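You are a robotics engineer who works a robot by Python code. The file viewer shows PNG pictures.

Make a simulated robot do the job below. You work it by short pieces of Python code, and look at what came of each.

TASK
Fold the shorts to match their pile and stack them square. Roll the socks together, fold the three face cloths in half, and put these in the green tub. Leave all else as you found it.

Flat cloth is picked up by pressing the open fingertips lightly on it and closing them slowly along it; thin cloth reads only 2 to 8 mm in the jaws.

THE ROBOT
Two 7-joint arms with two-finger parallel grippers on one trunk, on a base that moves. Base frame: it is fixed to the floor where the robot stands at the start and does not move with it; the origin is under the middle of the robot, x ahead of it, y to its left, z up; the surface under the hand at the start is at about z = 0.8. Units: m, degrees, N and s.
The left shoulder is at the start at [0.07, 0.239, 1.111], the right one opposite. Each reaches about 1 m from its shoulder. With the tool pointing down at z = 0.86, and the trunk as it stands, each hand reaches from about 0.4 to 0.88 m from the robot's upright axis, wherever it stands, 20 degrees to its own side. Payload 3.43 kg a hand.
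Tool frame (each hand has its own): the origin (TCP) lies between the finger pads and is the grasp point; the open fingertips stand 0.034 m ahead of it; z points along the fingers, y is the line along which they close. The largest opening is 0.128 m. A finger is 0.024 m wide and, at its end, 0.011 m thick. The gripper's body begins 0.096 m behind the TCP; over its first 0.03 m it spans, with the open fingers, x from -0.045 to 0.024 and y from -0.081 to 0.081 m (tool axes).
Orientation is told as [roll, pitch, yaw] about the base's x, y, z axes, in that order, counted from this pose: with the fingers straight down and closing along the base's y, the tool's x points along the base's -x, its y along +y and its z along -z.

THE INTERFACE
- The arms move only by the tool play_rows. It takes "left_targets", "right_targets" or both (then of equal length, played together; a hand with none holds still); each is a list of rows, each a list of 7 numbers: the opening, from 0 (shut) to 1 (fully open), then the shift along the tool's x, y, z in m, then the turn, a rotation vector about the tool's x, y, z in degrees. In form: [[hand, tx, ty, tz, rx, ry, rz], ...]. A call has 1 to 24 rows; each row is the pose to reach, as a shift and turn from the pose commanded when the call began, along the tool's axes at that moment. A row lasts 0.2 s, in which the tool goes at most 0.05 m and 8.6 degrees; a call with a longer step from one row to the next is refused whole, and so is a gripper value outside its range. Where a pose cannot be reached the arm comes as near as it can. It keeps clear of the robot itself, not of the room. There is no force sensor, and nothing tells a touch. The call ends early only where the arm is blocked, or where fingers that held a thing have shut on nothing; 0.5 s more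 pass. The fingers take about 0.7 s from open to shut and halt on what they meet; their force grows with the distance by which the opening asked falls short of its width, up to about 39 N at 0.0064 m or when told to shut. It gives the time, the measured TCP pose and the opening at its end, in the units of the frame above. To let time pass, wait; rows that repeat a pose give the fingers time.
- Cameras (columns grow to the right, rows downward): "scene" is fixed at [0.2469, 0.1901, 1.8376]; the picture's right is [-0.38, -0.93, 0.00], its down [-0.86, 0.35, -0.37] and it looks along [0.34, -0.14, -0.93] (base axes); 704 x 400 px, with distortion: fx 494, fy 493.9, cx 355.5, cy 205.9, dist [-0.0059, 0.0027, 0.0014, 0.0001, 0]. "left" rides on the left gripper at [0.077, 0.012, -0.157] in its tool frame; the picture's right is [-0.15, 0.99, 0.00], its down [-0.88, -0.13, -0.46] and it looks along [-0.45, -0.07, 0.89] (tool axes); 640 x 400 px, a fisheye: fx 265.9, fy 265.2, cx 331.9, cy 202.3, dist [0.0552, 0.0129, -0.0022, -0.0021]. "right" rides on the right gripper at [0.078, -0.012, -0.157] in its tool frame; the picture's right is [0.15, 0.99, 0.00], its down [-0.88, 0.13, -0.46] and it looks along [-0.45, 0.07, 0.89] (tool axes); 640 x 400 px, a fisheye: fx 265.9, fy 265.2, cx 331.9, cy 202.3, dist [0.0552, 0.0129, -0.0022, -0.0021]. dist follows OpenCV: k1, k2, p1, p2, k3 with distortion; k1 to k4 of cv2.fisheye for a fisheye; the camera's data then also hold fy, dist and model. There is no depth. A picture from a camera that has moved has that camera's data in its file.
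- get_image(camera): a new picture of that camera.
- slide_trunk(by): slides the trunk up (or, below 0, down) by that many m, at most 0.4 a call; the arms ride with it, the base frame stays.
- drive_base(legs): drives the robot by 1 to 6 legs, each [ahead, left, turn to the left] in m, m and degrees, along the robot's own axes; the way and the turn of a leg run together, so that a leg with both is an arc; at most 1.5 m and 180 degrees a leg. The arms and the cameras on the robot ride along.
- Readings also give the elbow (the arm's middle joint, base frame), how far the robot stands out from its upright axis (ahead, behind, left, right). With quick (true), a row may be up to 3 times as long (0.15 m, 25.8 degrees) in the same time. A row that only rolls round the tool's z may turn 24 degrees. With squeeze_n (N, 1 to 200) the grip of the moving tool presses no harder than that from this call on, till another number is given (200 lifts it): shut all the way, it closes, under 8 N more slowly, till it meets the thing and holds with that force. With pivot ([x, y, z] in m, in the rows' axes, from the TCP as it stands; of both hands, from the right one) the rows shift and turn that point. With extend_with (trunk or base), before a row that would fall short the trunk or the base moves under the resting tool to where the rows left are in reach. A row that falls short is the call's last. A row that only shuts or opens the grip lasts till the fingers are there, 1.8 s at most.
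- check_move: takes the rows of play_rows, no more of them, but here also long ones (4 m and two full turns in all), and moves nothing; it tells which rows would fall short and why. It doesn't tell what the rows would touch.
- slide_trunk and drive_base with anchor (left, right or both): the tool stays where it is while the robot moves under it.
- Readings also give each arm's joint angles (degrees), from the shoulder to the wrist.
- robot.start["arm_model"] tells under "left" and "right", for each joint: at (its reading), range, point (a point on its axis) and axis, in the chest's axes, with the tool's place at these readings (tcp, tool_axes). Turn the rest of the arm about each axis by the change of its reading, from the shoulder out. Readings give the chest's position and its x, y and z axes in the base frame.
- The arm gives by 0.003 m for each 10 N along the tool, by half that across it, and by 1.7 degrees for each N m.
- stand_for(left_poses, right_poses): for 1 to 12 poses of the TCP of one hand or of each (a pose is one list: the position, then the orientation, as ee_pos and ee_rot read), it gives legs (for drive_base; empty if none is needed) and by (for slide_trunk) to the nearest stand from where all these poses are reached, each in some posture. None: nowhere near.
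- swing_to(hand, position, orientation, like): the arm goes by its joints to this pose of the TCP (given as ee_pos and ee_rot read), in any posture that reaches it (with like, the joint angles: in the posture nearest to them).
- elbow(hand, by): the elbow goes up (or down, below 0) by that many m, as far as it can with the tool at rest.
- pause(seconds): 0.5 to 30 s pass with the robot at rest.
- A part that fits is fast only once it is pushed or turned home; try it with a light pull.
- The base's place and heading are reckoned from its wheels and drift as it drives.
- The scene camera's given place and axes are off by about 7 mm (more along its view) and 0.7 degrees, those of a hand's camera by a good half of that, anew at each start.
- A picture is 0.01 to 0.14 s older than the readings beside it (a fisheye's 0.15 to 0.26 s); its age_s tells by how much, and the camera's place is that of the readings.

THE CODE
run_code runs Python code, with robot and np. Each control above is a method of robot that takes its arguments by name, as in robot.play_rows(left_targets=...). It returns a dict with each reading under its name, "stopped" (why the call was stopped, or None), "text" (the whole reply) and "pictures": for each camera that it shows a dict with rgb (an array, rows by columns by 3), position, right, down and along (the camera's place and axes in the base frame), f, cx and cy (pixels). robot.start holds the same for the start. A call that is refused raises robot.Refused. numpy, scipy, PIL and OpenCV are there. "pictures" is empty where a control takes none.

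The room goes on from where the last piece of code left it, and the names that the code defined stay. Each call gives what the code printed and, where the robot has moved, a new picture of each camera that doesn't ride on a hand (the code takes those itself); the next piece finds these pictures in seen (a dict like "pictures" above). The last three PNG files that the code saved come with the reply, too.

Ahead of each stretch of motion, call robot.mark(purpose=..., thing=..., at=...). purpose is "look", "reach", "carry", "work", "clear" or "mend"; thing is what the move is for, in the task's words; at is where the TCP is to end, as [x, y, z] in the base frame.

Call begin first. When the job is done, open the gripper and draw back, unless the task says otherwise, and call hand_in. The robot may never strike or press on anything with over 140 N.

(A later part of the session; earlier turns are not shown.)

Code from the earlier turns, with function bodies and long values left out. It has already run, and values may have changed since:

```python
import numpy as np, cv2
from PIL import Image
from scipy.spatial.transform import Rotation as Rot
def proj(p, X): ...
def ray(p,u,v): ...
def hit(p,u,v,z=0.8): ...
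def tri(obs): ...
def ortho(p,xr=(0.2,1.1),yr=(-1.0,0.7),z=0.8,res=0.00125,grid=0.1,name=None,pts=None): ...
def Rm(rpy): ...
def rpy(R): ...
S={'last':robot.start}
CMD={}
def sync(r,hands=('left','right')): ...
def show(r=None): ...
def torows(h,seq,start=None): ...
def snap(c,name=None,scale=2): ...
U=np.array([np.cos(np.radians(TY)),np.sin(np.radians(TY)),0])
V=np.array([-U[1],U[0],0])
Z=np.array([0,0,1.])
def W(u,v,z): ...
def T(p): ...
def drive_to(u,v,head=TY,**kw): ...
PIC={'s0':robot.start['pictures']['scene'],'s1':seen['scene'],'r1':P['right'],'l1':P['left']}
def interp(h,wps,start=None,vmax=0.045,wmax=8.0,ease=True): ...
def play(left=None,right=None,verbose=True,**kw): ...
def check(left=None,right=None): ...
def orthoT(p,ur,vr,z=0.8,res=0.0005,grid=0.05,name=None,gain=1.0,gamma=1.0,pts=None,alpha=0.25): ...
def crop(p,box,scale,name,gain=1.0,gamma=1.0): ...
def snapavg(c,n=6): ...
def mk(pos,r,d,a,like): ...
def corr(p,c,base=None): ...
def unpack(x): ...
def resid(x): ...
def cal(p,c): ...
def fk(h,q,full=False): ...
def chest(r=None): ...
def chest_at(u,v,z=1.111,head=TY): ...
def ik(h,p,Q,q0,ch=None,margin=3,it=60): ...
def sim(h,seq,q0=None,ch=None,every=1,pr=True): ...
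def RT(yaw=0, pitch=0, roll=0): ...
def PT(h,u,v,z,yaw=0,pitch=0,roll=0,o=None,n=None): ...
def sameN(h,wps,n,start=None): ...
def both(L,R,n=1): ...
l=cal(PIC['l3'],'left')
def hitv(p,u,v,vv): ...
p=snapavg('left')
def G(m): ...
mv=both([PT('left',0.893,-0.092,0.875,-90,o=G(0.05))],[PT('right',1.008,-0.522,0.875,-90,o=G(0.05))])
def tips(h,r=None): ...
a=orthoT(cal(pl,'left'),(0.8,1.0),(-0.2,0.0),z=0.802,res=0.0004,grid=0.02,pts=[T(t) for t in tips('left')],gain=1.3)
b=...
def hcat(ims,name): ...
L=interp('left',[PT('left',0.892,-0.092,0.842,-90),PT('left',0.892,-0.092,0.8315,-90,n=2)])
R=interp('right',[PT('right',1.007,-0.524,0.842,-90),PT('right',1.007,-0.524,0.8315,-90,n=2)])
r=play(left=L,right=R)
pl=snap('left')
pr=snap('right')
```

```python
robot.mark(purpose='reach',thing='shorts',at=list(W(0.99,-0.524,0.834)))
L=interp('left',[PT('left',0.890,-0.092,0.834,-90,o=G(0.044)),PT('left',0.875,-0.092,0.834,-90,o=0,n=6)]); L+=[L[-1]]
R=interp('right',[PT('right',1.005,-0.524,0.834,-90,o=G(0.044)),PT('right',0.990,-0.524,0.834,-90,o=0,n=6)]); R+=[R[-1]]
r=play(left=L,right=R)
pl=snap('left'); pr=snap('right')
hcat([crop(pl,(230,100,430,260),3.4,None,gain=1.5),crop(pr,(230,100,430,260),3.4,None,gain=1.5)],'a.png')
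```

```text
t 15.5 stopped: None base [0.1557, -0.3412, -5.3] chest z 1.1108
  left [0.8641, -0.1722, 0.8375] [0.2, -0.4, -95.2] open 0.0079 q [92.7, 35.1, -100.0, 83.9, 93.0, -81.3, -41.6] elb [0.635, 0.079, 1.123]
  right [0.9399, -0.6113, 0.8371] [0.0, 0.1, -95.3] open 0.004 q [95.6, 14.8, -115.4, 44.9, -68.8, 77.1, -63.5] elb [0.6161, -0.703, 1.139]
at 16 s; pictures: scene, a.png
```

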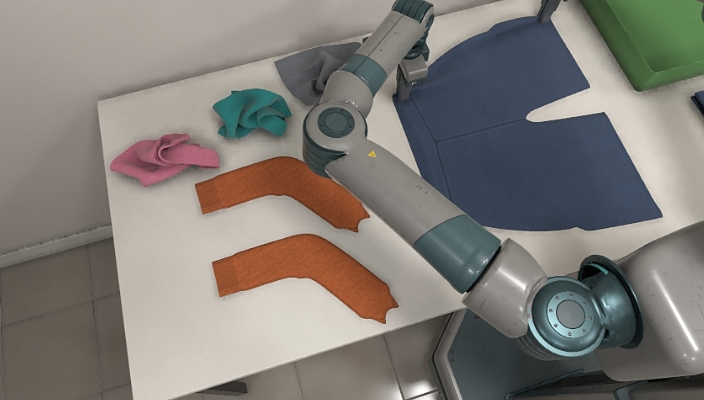

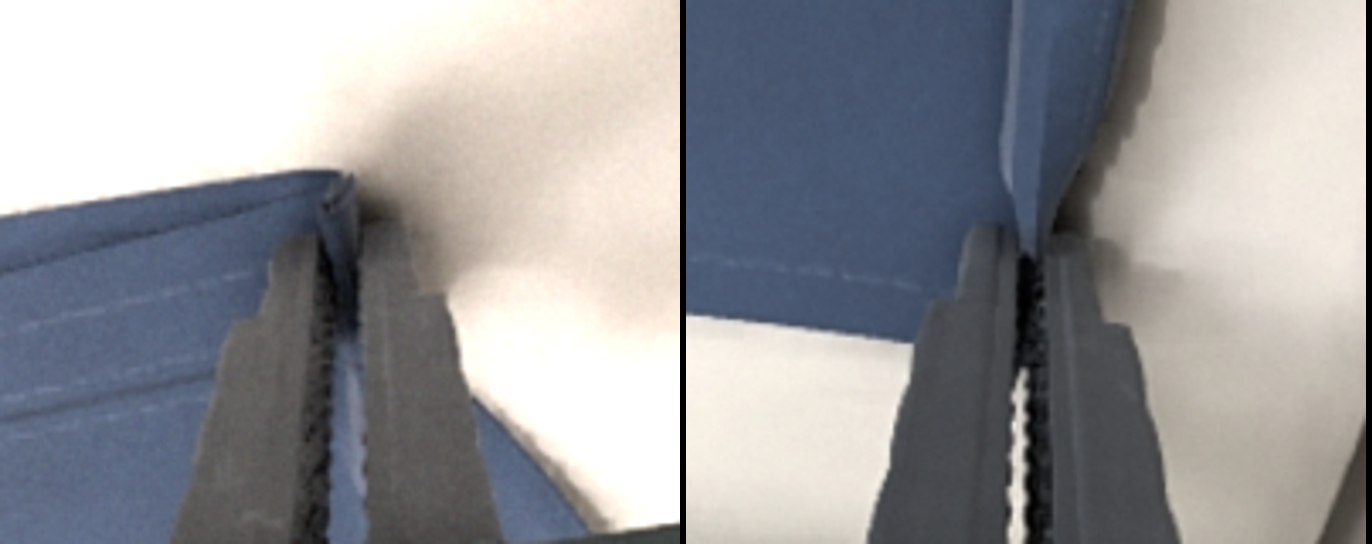

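```python
def TP(u,v,h,yaw=0,pitch=0,roll=0,o=None,n=None):
    """pose from the fingertip's place, h above the table"""
    Q=RT(yaw,pitch,roll); return (W(u,v,0.802+h)-0.034*Q[:,2],Q,o,n)
orthoT(cal(seen['scene'],'scene'),(0.3,1.15),(-0.8,0.1),z=0.803,res=0.0012,name='b.png')
uf=0.72
L=[TP(uf+0.130,-0.092,0.035,-90,0,o=0),TP(uf+0.07,-0.092,0.09,-90,8),TP(uf,-0.092,0.128,-90,22)]
R=[TP(uf+0.235,-0.524,0.062,-90,0,o=0),TP(uf+0.125,-0.524,0.16,-90,8),TP(uf,-0.524,0.232,-90,22)]
sl=interp('left',[L[0][:3]+(3,),L[1][:3]+(5,),L[2][:3]+(5,)]); sr=interp('right',[R[0][:3]+(3,),R[1][:3]+(5,),R[2][:3]+(5,)])
print(len(sl),len(sr)); check(left=sl,right=sr)
robot.mark(purpose='work',thing='shorts',at=list(R[2][0]))
r=play(left=sl,right=sr)
pl=snap('left'); pr=snap('right'); hcat([pl['rgb'],pr['rgb']],'a.png')
```

```text
13 13
every row is in reach
t 19.9 stopped: None base [0.1557, -0.3412, -5.3] chest z 1.112
  left [0.6955, -0.1558, 0.9613] [21.8, 0.0, -95.1] open 0.0072 q [106.8, 52.4, -97.1, 134.6, 79.7, -84.3, -7.1] elb [0.551, 0.186, 1.191]
  right [0.657, -0.5852, 1.0659] [21.8, 0.0, -95.2] open 0.004 q [136.1, 43.2, -115.8, 128.2, -81.3, 72.6, -10.3] elb [0.419, -0.877, 1.342]
at 20 s; pictures: scene, b.png, a.png
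```

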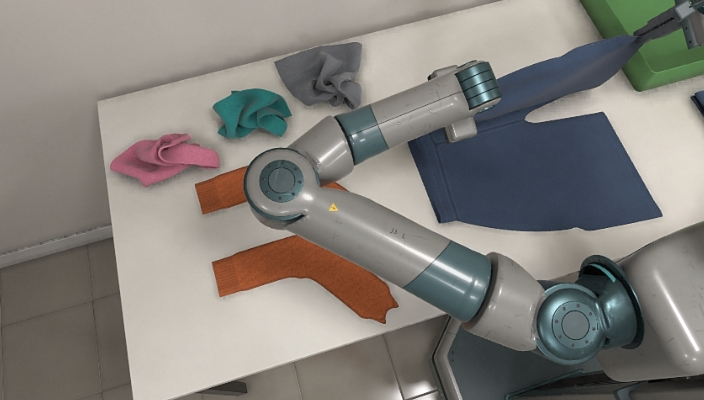

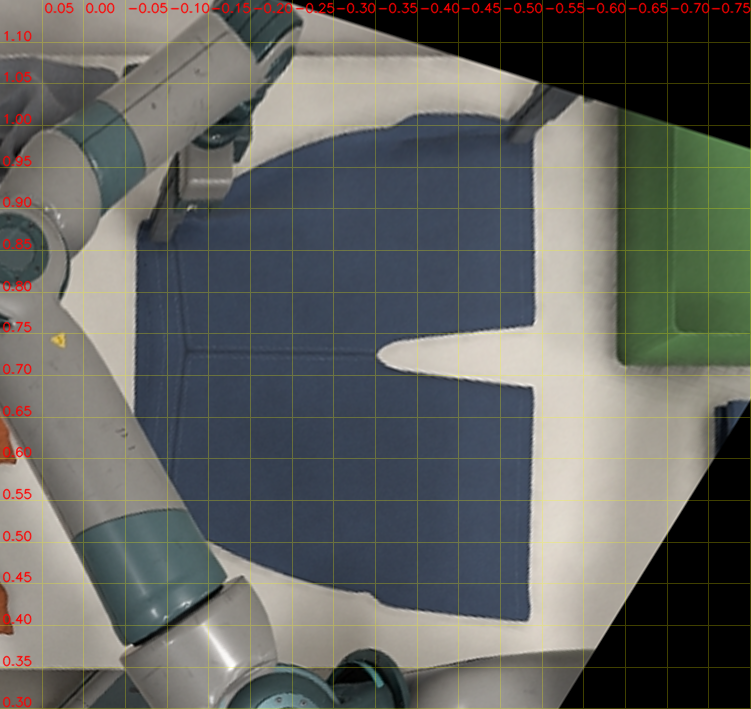

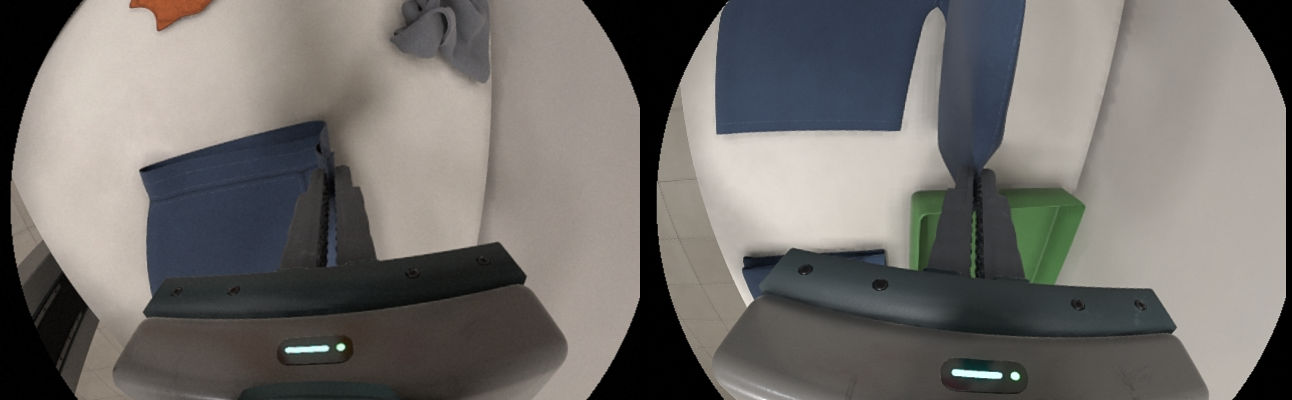

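```python
keep={h:CMD[h] for h in CMD}
robot.mark(purpose='work',thing='shorts',at=list(CMD['right'][0]))
r=drive_to(-0.09,-0.325,head=S['last']['robot x, y, heading'][2],anchor='both'); show(r)
for h in keep: print(h,(CMD[h][0]-keep[h][0]).round(4))
sl=interp('left',[TP(0.655,-0.092,0.088,-90,33,n=5),TP(0.60,-0.092,0.045,-90,42,n=4)])
sr=interp('right',[TP(0.60,-0.524,0.15,-90,33,n=5),TP(0.50,-0.524,0.065,-90,42,n=4)])
print(len(sl),len(sr)); c=check(left=sl,right=sr)
if 'every row' in c['text']:
    robot.mark(purpose='work',thing='shorts',at=list(sr[-1][0]))
    r=play(left=sl,right=sr)
pl=snap('left','left.png'); pr=snap('right','right.png')
a=orthoT(cal(pl,'left'),(0.35,0.8),(-0.25,0.0),z=0.804,res=0.0006,gain=1.3)
b=orthoT(cal(pr,'right'),(0.35,0.8),(-0.62,-0.35),z=0.804,res=0.0006,gain=1.3)
hcat([a,b],'a.png')
```

```text
t 26.4 stopped: None base [-0.1222, -0.3114, -5.3] chest z 1.1117
  left [0.6945, -0.1568, 0.9615] [21.8, 0.0, -95.3] open 0.0072 q [100.2, 33.0, -96.6, 78.3, 82.6, -75.3, -43.1] elb [0.361, 0.09, 1.175]
  right [0.6549, -0.5862, 1.0657] [21.8, 0.0, -95.3] open 0.004 q [118.3, 25.5, -114.8, 72.3, -77.3, 70.9, -46.6] elb [0.269, -0.748, 1.289]
left [-0.0015 -0.0011 -0.    ]
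right [-0.002  -0.0003  0.0002]
9 9
every row is in reach
t 29.5 stopped: None base [-0.1221, -0.3114, -5.3] chest z 1.1124
  left [0.5674, -0.1442, 0.8723] [42.1, -0.2, -95.3] open 0.0068 q [91.4, 48.4, -102.5, 120.9, 41.9, -70.8, -5.6] elb [0.307, 0.188, 1.113]
  right [0.428, -0.5653, 0.8922] [41.8, 0.0, -95.3] open 0.004 q [109.7, 42.5, -123.4, 138.6, -139.1, 74.4, 18.3] elb [0.221, -0.856, 1.208]
at 29 s; pictures: scene, left.png, right.png, a.png
```

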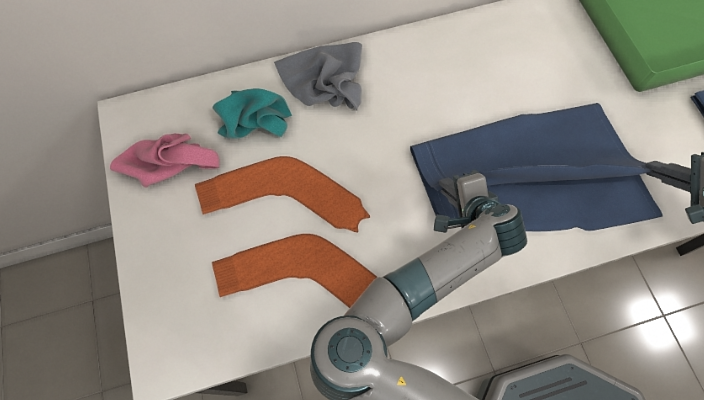

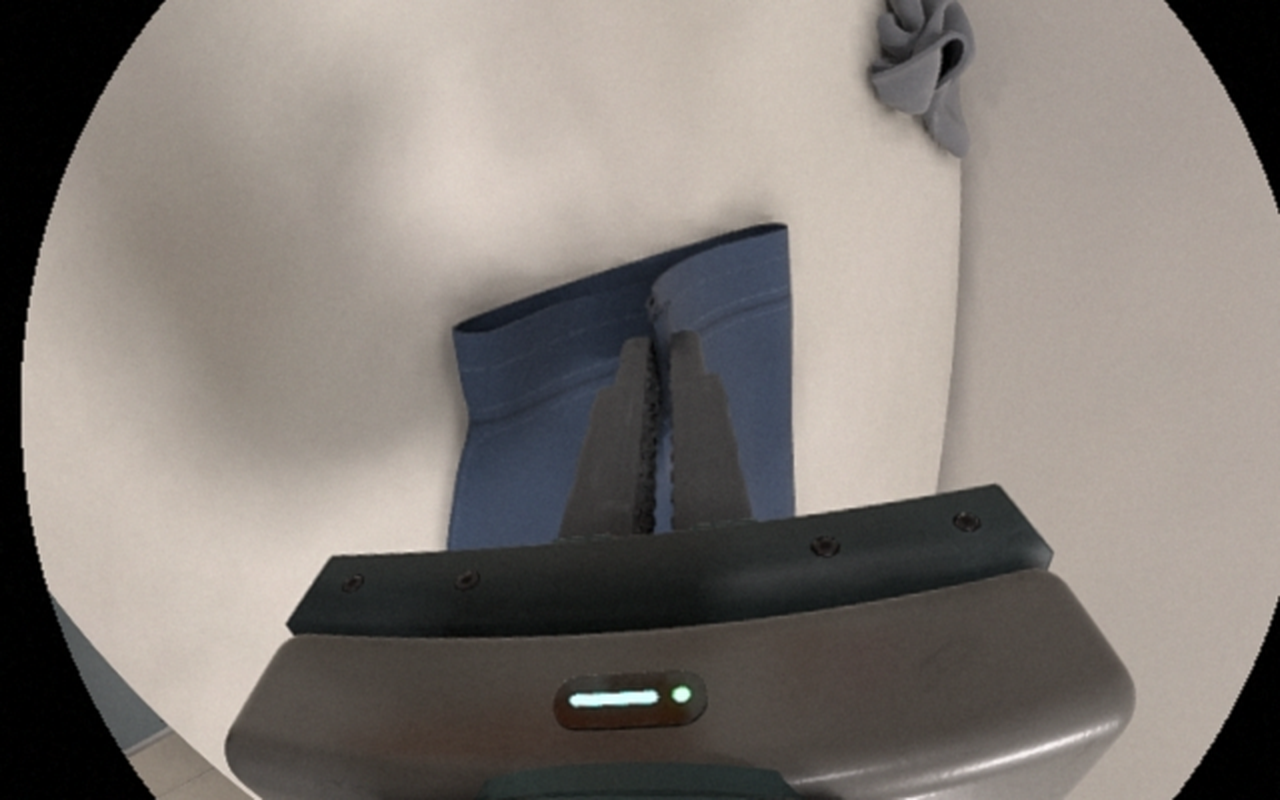

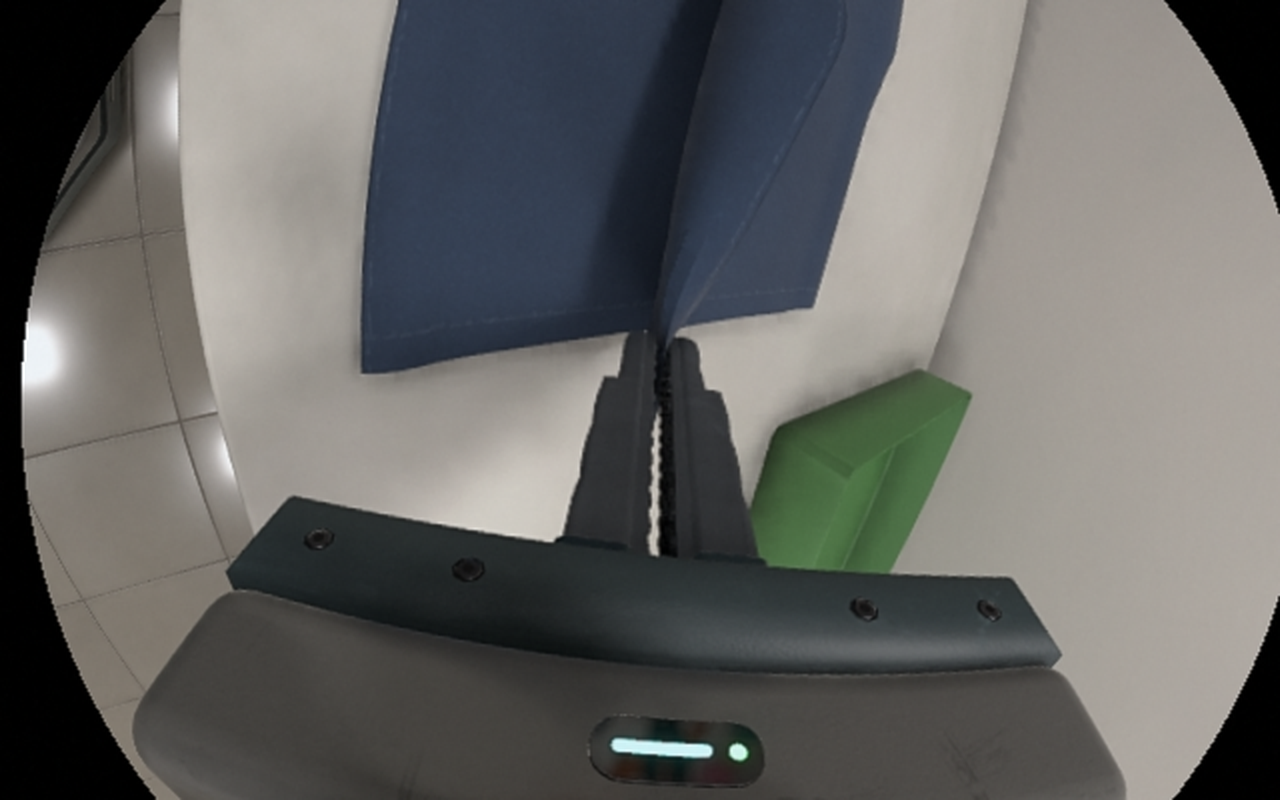

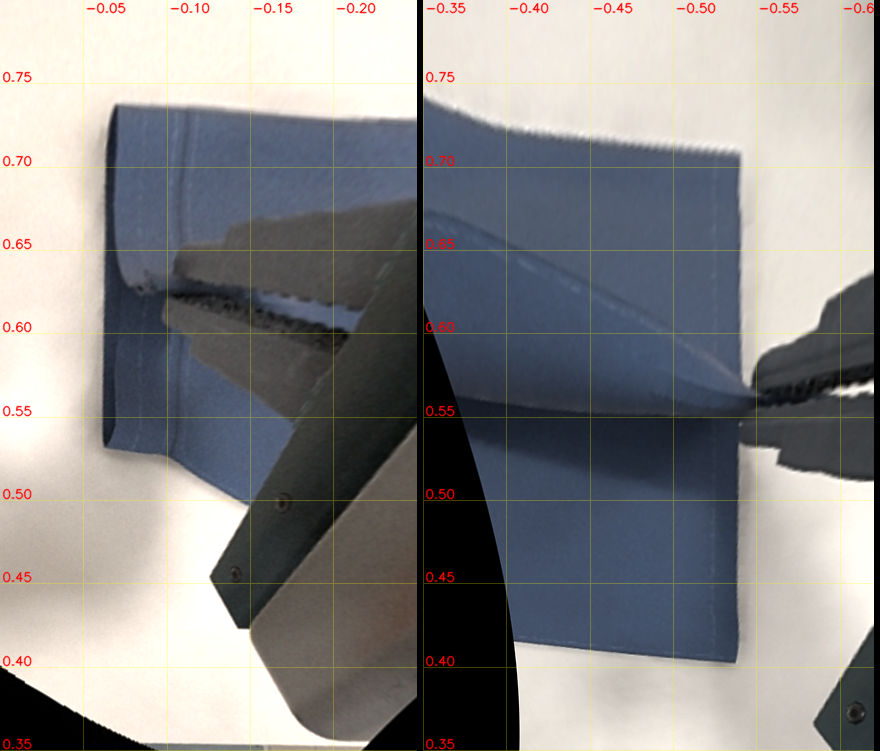

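```python
s=snapavg('scene')
crop(s,(390,80,704,260),4.4,'a.png',gain=1.8)
pr=snapavg('right')
crop(pr,(160,0,480,220),4,'b.png',gain=2.2)
```

```text
at 29 s; pictures: a.png, b.png
```

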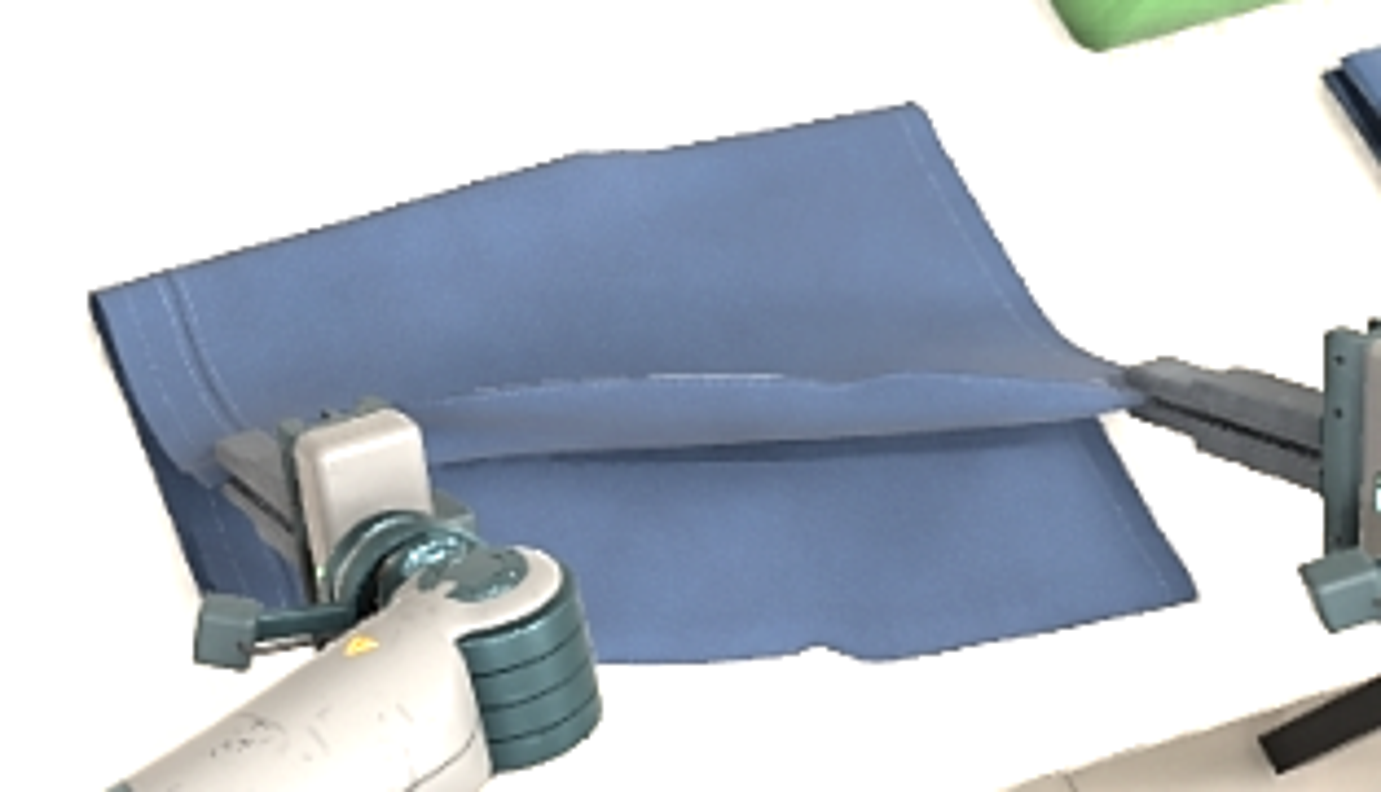

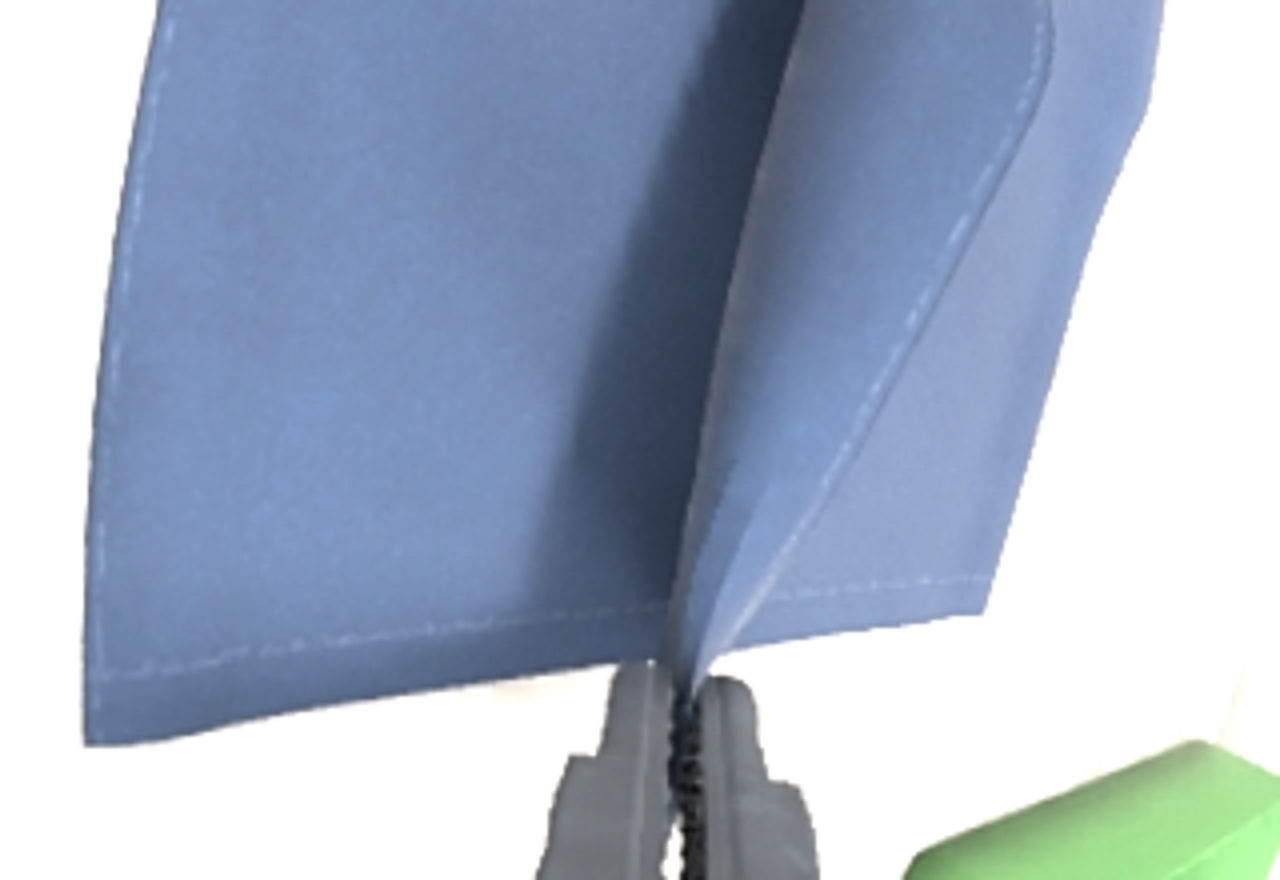

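```python
def opened(w,gap,keep='low'):
    """same pose, jaws opened to gap with the lower finger left in place"""
    p,Q=w[0],w[1]; y=Q[:,1]*np.sign(Q[2,1]); return (p+y*(gap-0.004)/2,Q,G(gap),None)
Lf=TP(0.577,-0.087,0.020,-90,45,o=0); Rf=TP(0.449,-0.517,0.020,-90,40,o=0)
Lo=opened(Lf,0.07); Ro=opened(Rf,0.07)
sl=interp('left',[Lf[:3]+(4,),Lo[:3]+(4,),(Lo[0]+0.05*V+0.004*Z,None,None,3),(Lo[0]+0.08*V+0.07*Z,None,None,2)])
sr=interp('right',[Rf[:3]+(4,),Ro[:3]+(4,),(Ro[0]-0.05*V+0.004*Z,None,None,3),(Ro[0]-0.08*V+0.07*Z+0.02*U,None,None,2)])
c=check(left=sl,right=sr)
q,w=sim('right',sr,every=2)
```

```text
every row is in reach
right 0 [ 0.465 -0.522  0.881] [  96.   46. -108.  139. -140.   83.   11.] err 0.0 0.0 elb [ 0.3  -0.85  1.13]
right 2 [ 0.44  -0.519  0.859] [  90.   46. -106.  141. -143.   87.   12.] err 0.0103 1.4 elb [ 0.3  -0.85  1.1 ]
right 4 [ 0.433 -0.517  0.853] [  89.   46. -107.  141. -144.   88.   13.] err 0.0142 2.0 elb [ 0.3  -0.85  1.1 ]
right 6 [ 0.446 -0.517  0.864] [  90.   46. -105.  141. -141.   87.   11.] err 0.002 0.3 elb [ 0.3  -0.85  1.11]
right 8 [ 0.452 -0.534  0.871] [  90.   49. -103.  141. -140.   85.    7.] err 0.0 0.0 elb [ 0.28 -0.87  1.1 ]
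right 10 [ 0.452 -0.567  0.873] [  86.   55.  -98.  141. -140.   83.    0.] err 0.0006 0.1 elb [ 0.25 -0.9   1.09]
right 12 [ 0.472 -0.597  0.939] [  94.   60.  -94.  138. -128.   81.   -8.] err 0.0 0.0 elb [ 0.22 -0.92  1.13]
at 29 s; pictures: scene
```

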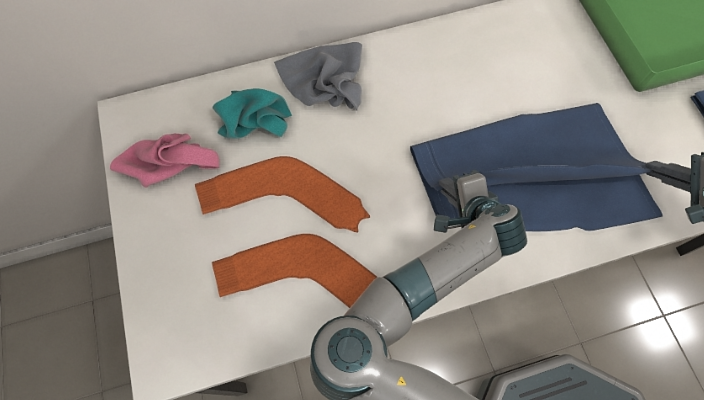

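```python
robot.mark(purpose='work',thing='shorts',at=list(Rf[0]))
r=play(left=sl[:8],right=sr[:8])
pl=snap('left'); pr=snap('right'); hcat([pl['rgb'],pr['rgb']],'a.png')
s=snap('scene'); crop(s,(390,80,704,260),4,'b.png',gain=1.8);
```

```text
t 32.3 stopped: None base [-0.1221, -0.3114, -5.3] chest z 1.1132
  left [0.5667, -0.1389, 0.8698] [45.0, -0.1, -95.2] open 0.0695 q [89.6, 49.5, -102.3, 122.4, 36.8, -71.0, -3.9] elb [0.301, 0.195, 1.104]
  right [0.4042, -0.5556, 0.8689] [40.1, 0.1, -95.1] open 0.0698 q [106.1, 41.3, -123.4, 141.1, -141.3, 77.2, 21.5] elb [0.232, -0.85, 1.191]
at 32 s; pictures: scene, a.png, b.png
```

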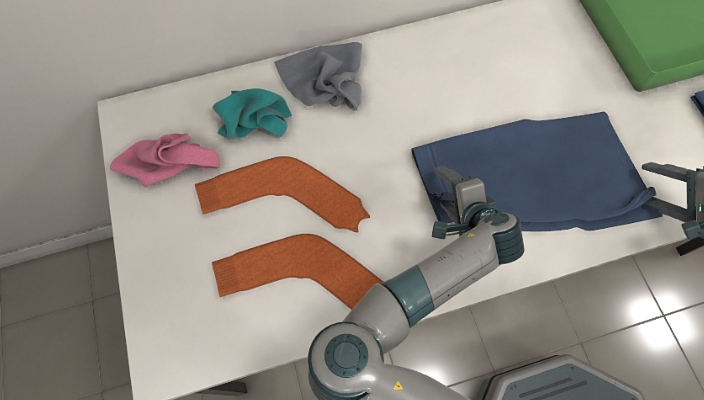

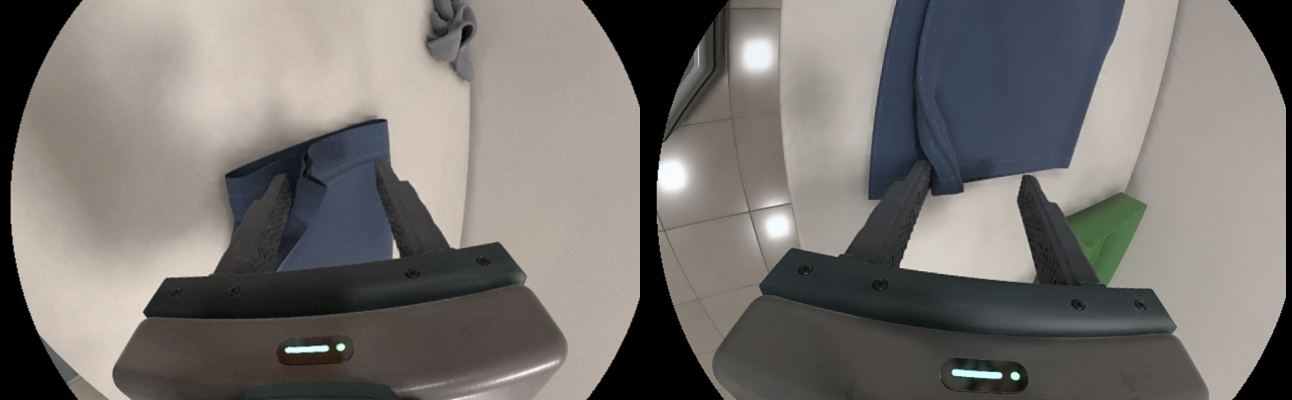

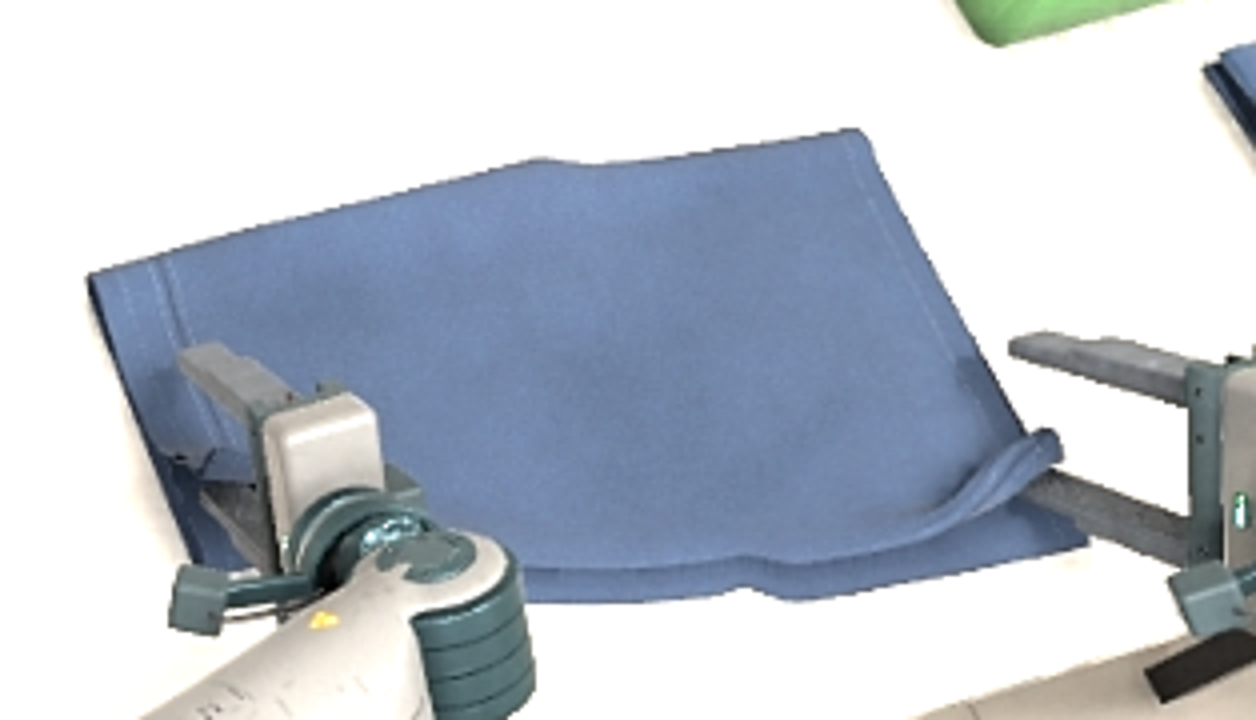

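```python
g=G(0.07)
sl=interp('left',[TP(0.592,-0.087,0.015,-90,0,o=g,n=6),TP(0.485,-0.087,0.011,-90,0,o=g,n=6)])
sr=interp('right',[TP(0.462,-0.517,0.015,-90,0,o=g,n=6),TP(0.358,-0.517,0.011,-90,0,o=g,n=6)])
sl+=interp('left',[TP(0.49,-0.02,0.10,-90,0,o=g,n=3)],start=sl[-1])
sr+=interp('right',[TP(0.37,-0.56,0.10,-90,0,o=g,n=3)],start=sr[-1])
c=check(left=sl,right=sr)
if 'every row' in c['text']:
    robot.mark(purpose='clear',thing='shorts',at=list(sr[-1][0]))
    r=play(left=sl,right=sr)
pl=snap('left'); pr=snap('right'); hcat([pl['rgb'],pr['rgb']],'a.png')
s=snapavg('scene'); orthoT(cal(s,'scene'),(0.33,0.8),(-0.62,0.0),z=0.805,res=0.0006,name='b.png',gain=1.7);
```

```text
every row is in reach
t 36.0 stopped: None base [-0.1221, -0.3114, -5.3] chest z 1.1113
  left [0.4866, -0.064, 0.9357] [0.1, -0.1, -95.2] open 0.0695 q [104.2, 52.1, -99.9, 106.8, 98.4, -88.5, -35.9] elb [0.282, 0.21, 1.177]
  right [0.3186, -0.5907, 0.9354] [0.0, 0.2, -95.1] open 0.0698 q [122.7, 48.1, -120.2, 129.7, -76.4, 72.9, -16.4] elb [0.165, -0.881, 1.263]
at 36 s; pictures: scene, a.png, b.png
```

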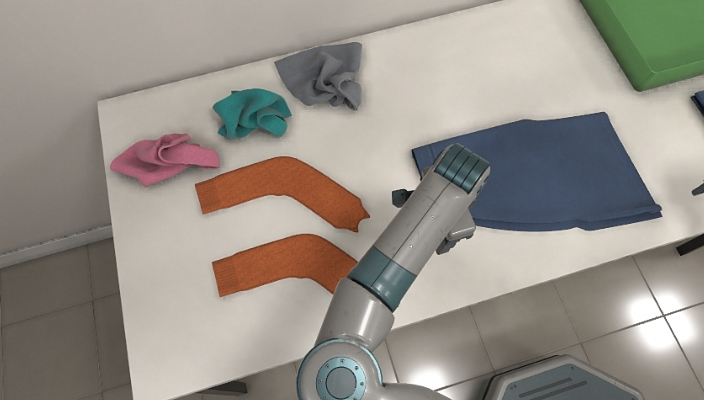

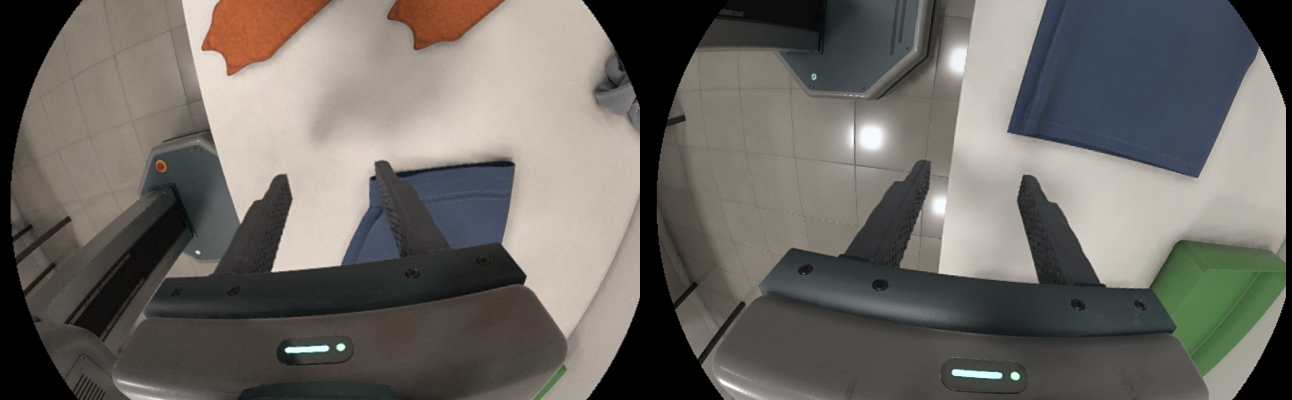

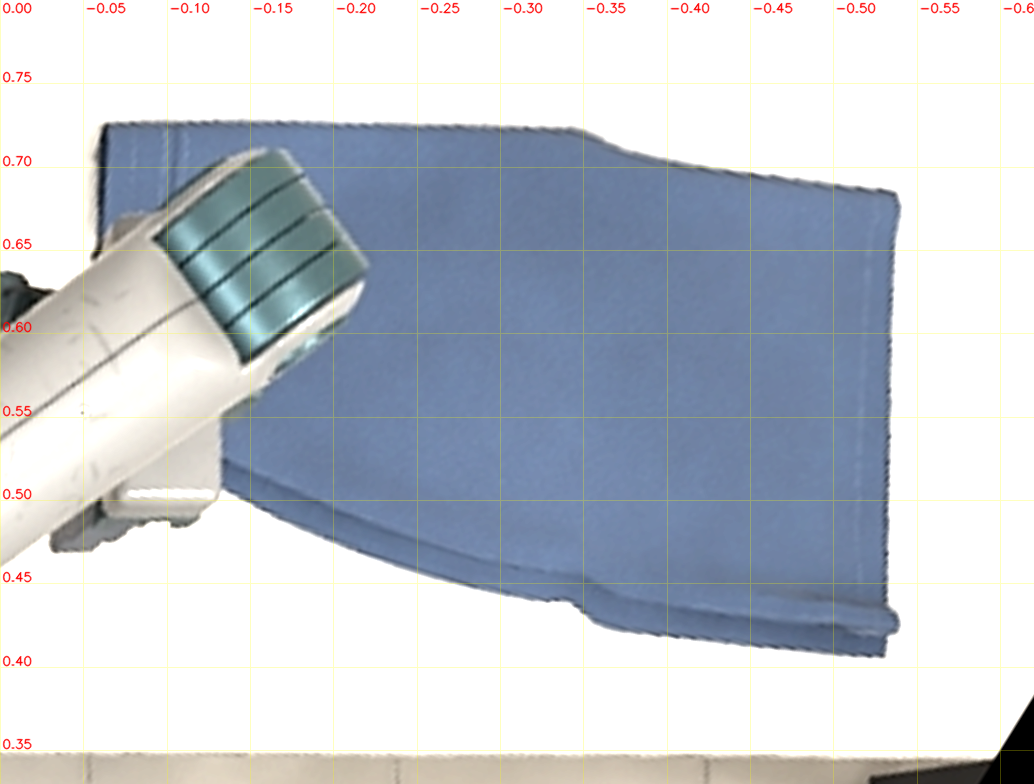

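```python
r1,r2,r3=[cal(PIC[k],'right') for k in('r1','r2','r3')]
for n,o in dict(farleft=[(r2,348.6,188),(r1,91.3,97.6),(r3,190.3,222.3)],nearleft=[(r2,373,24),(r3,66.3,160.3)],nearright=[(r2,217,15.2),(r3,73.3,262.3)]).items():
    X,e=tri(o); print(n,T(X).round(3),np.round(e,4))
X,e=tri([(r2,403,249),(r1,122,145)]); print('tub rim near-left',T(X).round(3),e)
crop(PIC['r3'],(55,140,215,290),6,'a.png',gain=2.5)
pl=snapavg('left'); crop(pl,(340,130,540,270),6,'b.png',gain=2.2)
orthoT(cal(pl,'left'),(0.48,0.78),(-0.2,0.0),z=0.808,res=0.0004,grid=0.02,gain=1.5,name='c.png');
```

```text
farleft [ 0.66  -0.767  0.817] [0.0008 0.001  0.0009]
nearleft [ 0.397 -0.771  0.828] [0.0025 0.0025]
nearright [ 0.394 -1.042  0.827] [0.0001 0.0001]
tub rim near-left [ 0.717 -0.655  0.873] [0.0003140210881946932, 0.00031402108819500777]
at 36 s; pictures: a.png, b.png, c.png
```

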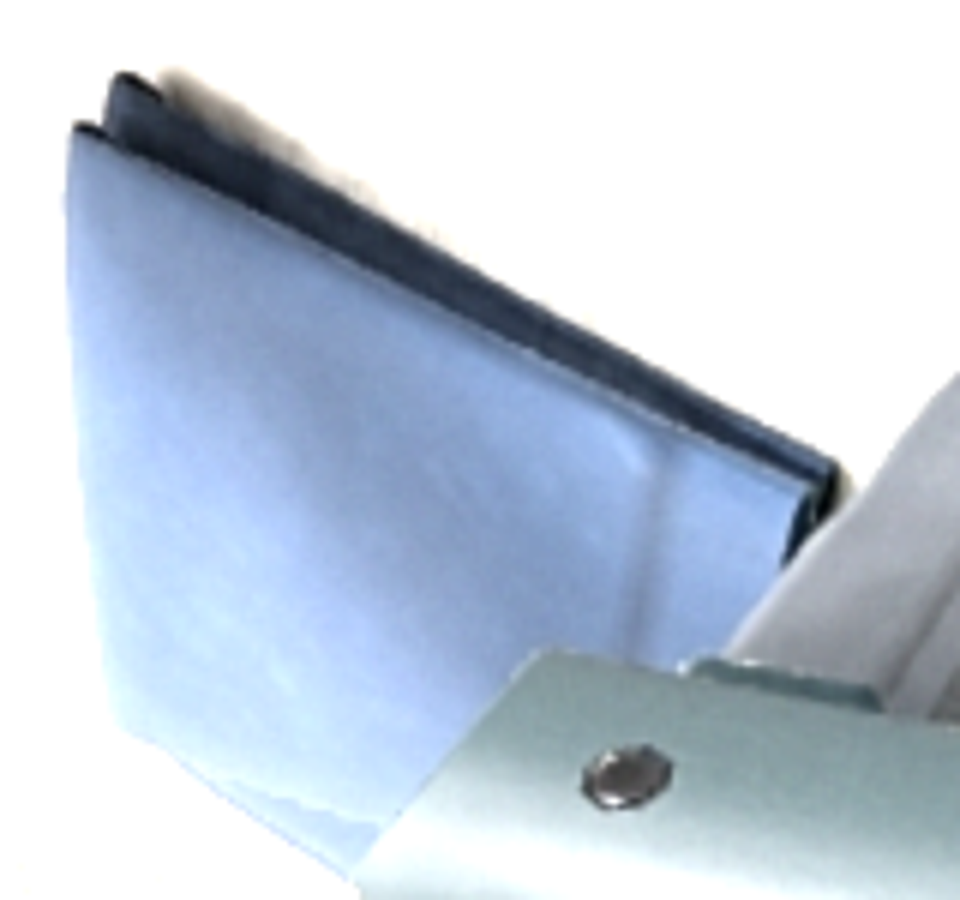

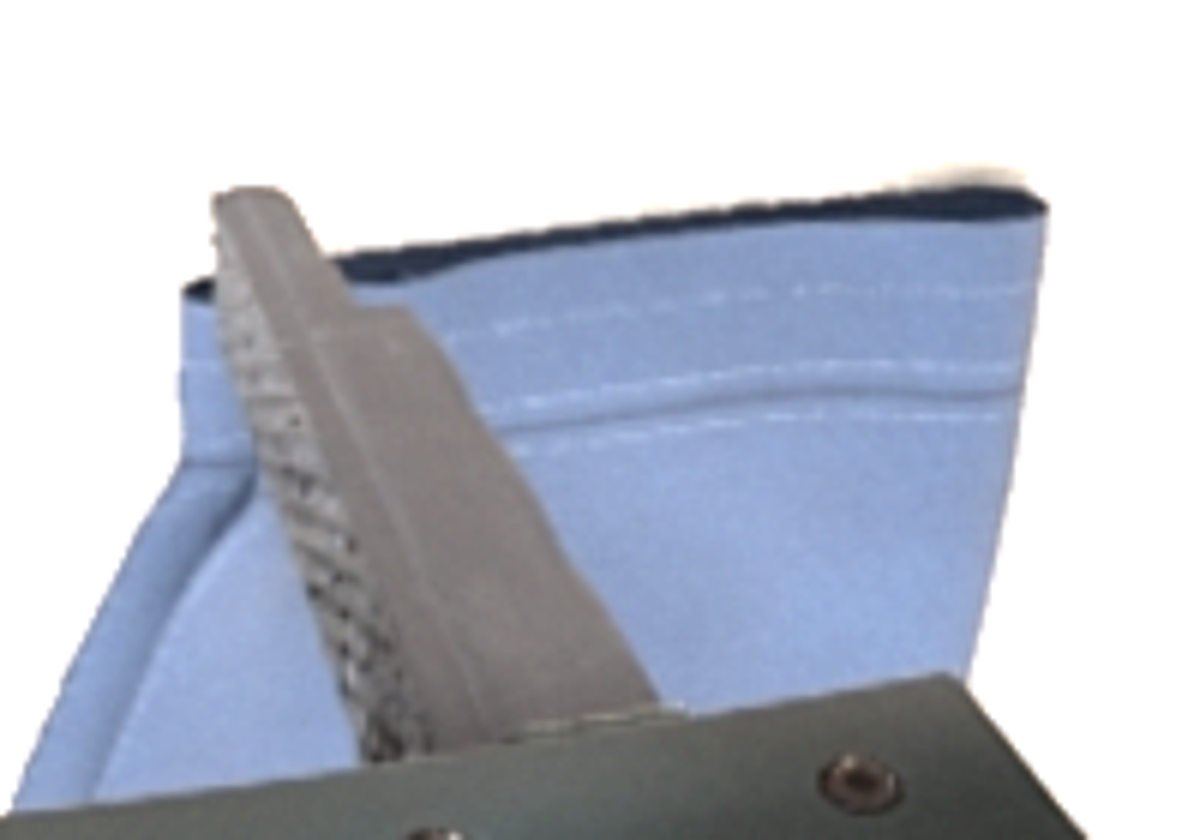

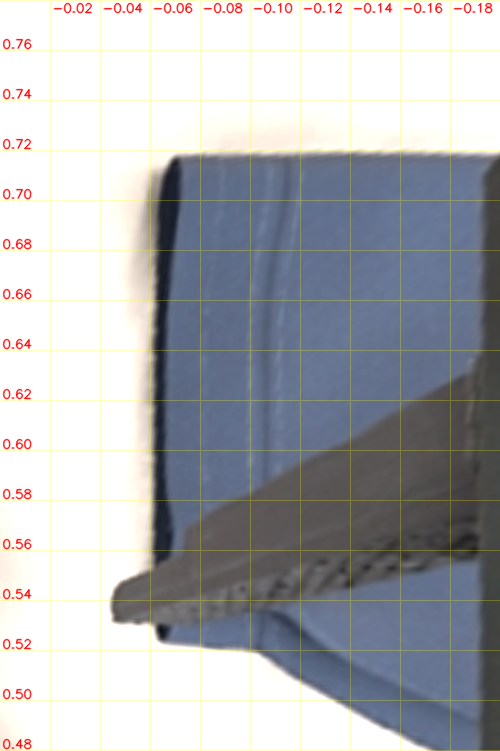

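```python
def RS(yaw,splay=0,tilt=0,pitch=0,roll=0):
    """RT, then about the tool's own y (splay) and x (tilt)"""
    return RT(yaw,pitch,roll)@Rot.from_euler('x',tilt,degrees=True).as_matrix()@Rot.from_euler('y',splay,degrees=True).as_matrix()
def TQ(u,v,h,Q,o=None,n=None): return (W(u,v,0.802+h)-0.034*Q[:,2],Q,o,n)
# waist grasp: closing along v, cameras on the far side, hands splayed, outer (+v) finger a little lower
QL=RT(-180,-9,0); QR=RT(-180,11,0)
tl=Rot.from_rotvec(U*np.radians(-4)).as_matrix(); QL=tl@QL; QR=tl@QR
print('z axes',T(QL[:,2]).round(2),T(QR[:,2]).round(2),'x',T(QL[:,0]).round(2),'y',T(QL[:,1]).round(2))
ch=chest_at(0.05,-0.06); d=W(0.14,0.265,0)
for h,Q,u in(('left',QL,0.696),('right',QR,0.562)):
    st=(CMD[h][0]+d,CMD[h][1],0.5)
    sq=interp(h,[TQ(u,-0.085,0.05,RT(-135)),TQ(u,-0.085,0.0,Q)],start=st)
    q,w=sim(h,sq,ch=ch,every=100)
    ch2=chest_at(0.05,-0.06,1.36); c0=W(0.629,-0.1,0)
    sq=[]
    for a,hh in((0,0.25),(0,0.4),(30,0.5),(60,0.5),(90,0.5)):
        Rz=Rot.from_euler('z',a,degrees=True).as_matrix(); p=TQ(u,-0.1,hh,Q)[0]; sq.append((c0+Rz@(p-c0),Rz@Q,0))
    q,w=sim(h,sq,q0=q,ch=ch2,every=2)
    ch3=chest_at(0.0,-0.84,1.36); vv=-0.791 if h=='left' else -0.925; Q9=sq[-1][1]
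    sq=[TQ(0.62,vv,0.46,Q9),TQ(0.5,vv,0.36,Q9),TQ(0.40,vv,0.26,Q9),TQ(0.5,vv,0.16,Q9),TQ(0.62,vv,0.04,Rot.from_rotvec(V*np.radians(25)).as_matrix()@Q9)]
    q,w=sim(h,[s[:3] for s in sq],q0=q,ch=ch3,every=2); print()
```

```text
z axes [-0.16 -0.07 -0.99] [ 0.19 -0.07 -0.98] x [ 0.99 -0.01 -0.16] y [ 0.   -1.    0.07]
left 0 [0.638 0.204 0.93 ] [ 104.   47. -102.  105.   99.  -86.  -39.] err 0.0 0.0 elb [0.43 0.47 1.18]
left 13 [ 0.701 -0.083  0.835] [  89.    9.  -97.   70.  102.  -84. -120.] err 0.0 0.0 elb [0.55 0.21 1.11]
left 0 [ 0.701 -0.098  1.085] [  89.    7.  -97.   68.  102.  -84. -120.] err 0.0 0.0 elb [0.55 0.2  1.35]
left 2 [ 0.69  -0.062  1.335] [113.  12. -98.  71. 122. -91. -92.] err 0.0 0.0 elb [0.51 0.24 1.53]
left 4 [ 0.627 -0.028  1.335] [117.  24. -97.  97. 114. -82. -18.] err 0.0 0.0 elb [0.48 0.32 1.55]
left 0 [ 0.618 -0.786  1.295] [112.  25. -97.  93. 110. -82. -23.] err 0.0 0.0 elb [ 0.44 -0.45  1.51]
left 2 [ 0.398 -0.786  1.095] [  94.   29. -102.  138.   79.  -74.   21.] err 0.0 0.0 elb [ 0.46 -0.42  1.38]
left 4 [ 0.632 -0.786  0.873] [ 69.  11. -96.  53. 101. -80. -49.] err 0.0 0.0 elb [ 0.47 -0.55  1.21]

right 0 [ 0.519 -0.26   0.928] [ 111.   45. -108.  128.  -79.   79.   -3.] err 0.0 0.0 elb [ 0.43 -0.58  1.22]
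right 11 [ 0.556 -0.083  0.835] [  96.   17. -105.  118. -101.   82.  102.] err 0.0 0.0 elb [ 0.54 -0.39  1.15]
right 0 [ 0.556 -0.098  1.085] [  96.   19. -105.  119. -101.   82.  101.] err 0.0 0.0 elb [ 0.53 -0.41  1.4 ]
right 2 [ 0.564 -0.135  1.335] [123.  28. -97. 115. -71.  83.  54.] err 0.0 0.0 elb [ 0.45 -0.48  1.57]
right 4 [ 0.627 -0.173  1.335] [116.  34. -95. 102. -66.  83. -23.] err 0.0 0.0 elb [ 0.45 -0.52  1.52]
right 0 [ 0.618 -0.931  1.295] [112.  30. -97.  95. -69.  81. -26.] err 0.0 0.0 elb [ 0.43 -1.27  1.5 ]
right 2 [ 0.398 -0.931  1.095] [  93.   36. -101.  141. -102.   73.   16.] err 0.0 0.0 elb [ 0.43 -1.31  1.37]
right 4 [ 0.632 -0.931  0.873] [ 70.  16. -97.  56. -77.  78. -51.] err 0.0 0.0 elb [ 0.46 -1.17  1.21]
at 36 s; pictures: none, as the robot has not moved
```

```python
robot.mark(purpose='reach',thing='shorts',at=list(W(0.63,-0.085,0.836)))
r=drive_to(0.05,-0.06); print(T(np.r_[r['robot x, y, heading'][:2],0]),r['robot x, y, heading'],r['stopped'])
g=G(0.06)
mv=both([TQ(0.696,-0.086,0.045,QL,g)],[TQ(0.562,-0.086,0.045,QR,g)])
c=check(**mv)
if 'every row' in c['text']: r=play(**mv)
pl=snap('left'); pr=snap('right'); hcat([pl['rgb'],pr['rgb']],'a.png')
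a=orthoT(cal(pl,'left'),(0.5,0.78),(-0.2,0.0),z=0.806,res=0.0004,grid=0.02,pts=[T(t) for t in tips('left')],gain=1.4)
b=orthoT(cal(pr,'right'),(0.5,0.78),(-0.2,0.0),z=0.806,res=0.0004,grid=0.02,pts=[T(t) for t in tips('right')],gain=1.4)
hcat([a,b],'b.png')
```

```text
[ 0.05265172 -0.0533476   0.        ] [0.0476, -0.0579, -5.4] None
every row is in reach
t 41.5 stopped: None base [0.0475, -0.0579, -5.4] chest z 1.1113
  left [0.6905, -0.1475, 0.8803] [4.0, -9.0, 174.2] open 0.0605 q [92.7, 9.0, -94.0, 71.8, 103.3, -88.0, -117.8] elb [0.568, 0.166, 1.129]
  right [0.545, -0.1344, 0.8802] [4.2, 11.1, 175.5] open 0.0608 q [116.4, 12.1, -119.6, 120.0, -88.7, 64.0, 102.7] elb [0.474, -0.403, 1.286]
at 41 s; pictures: scene, a.png, b.png
```

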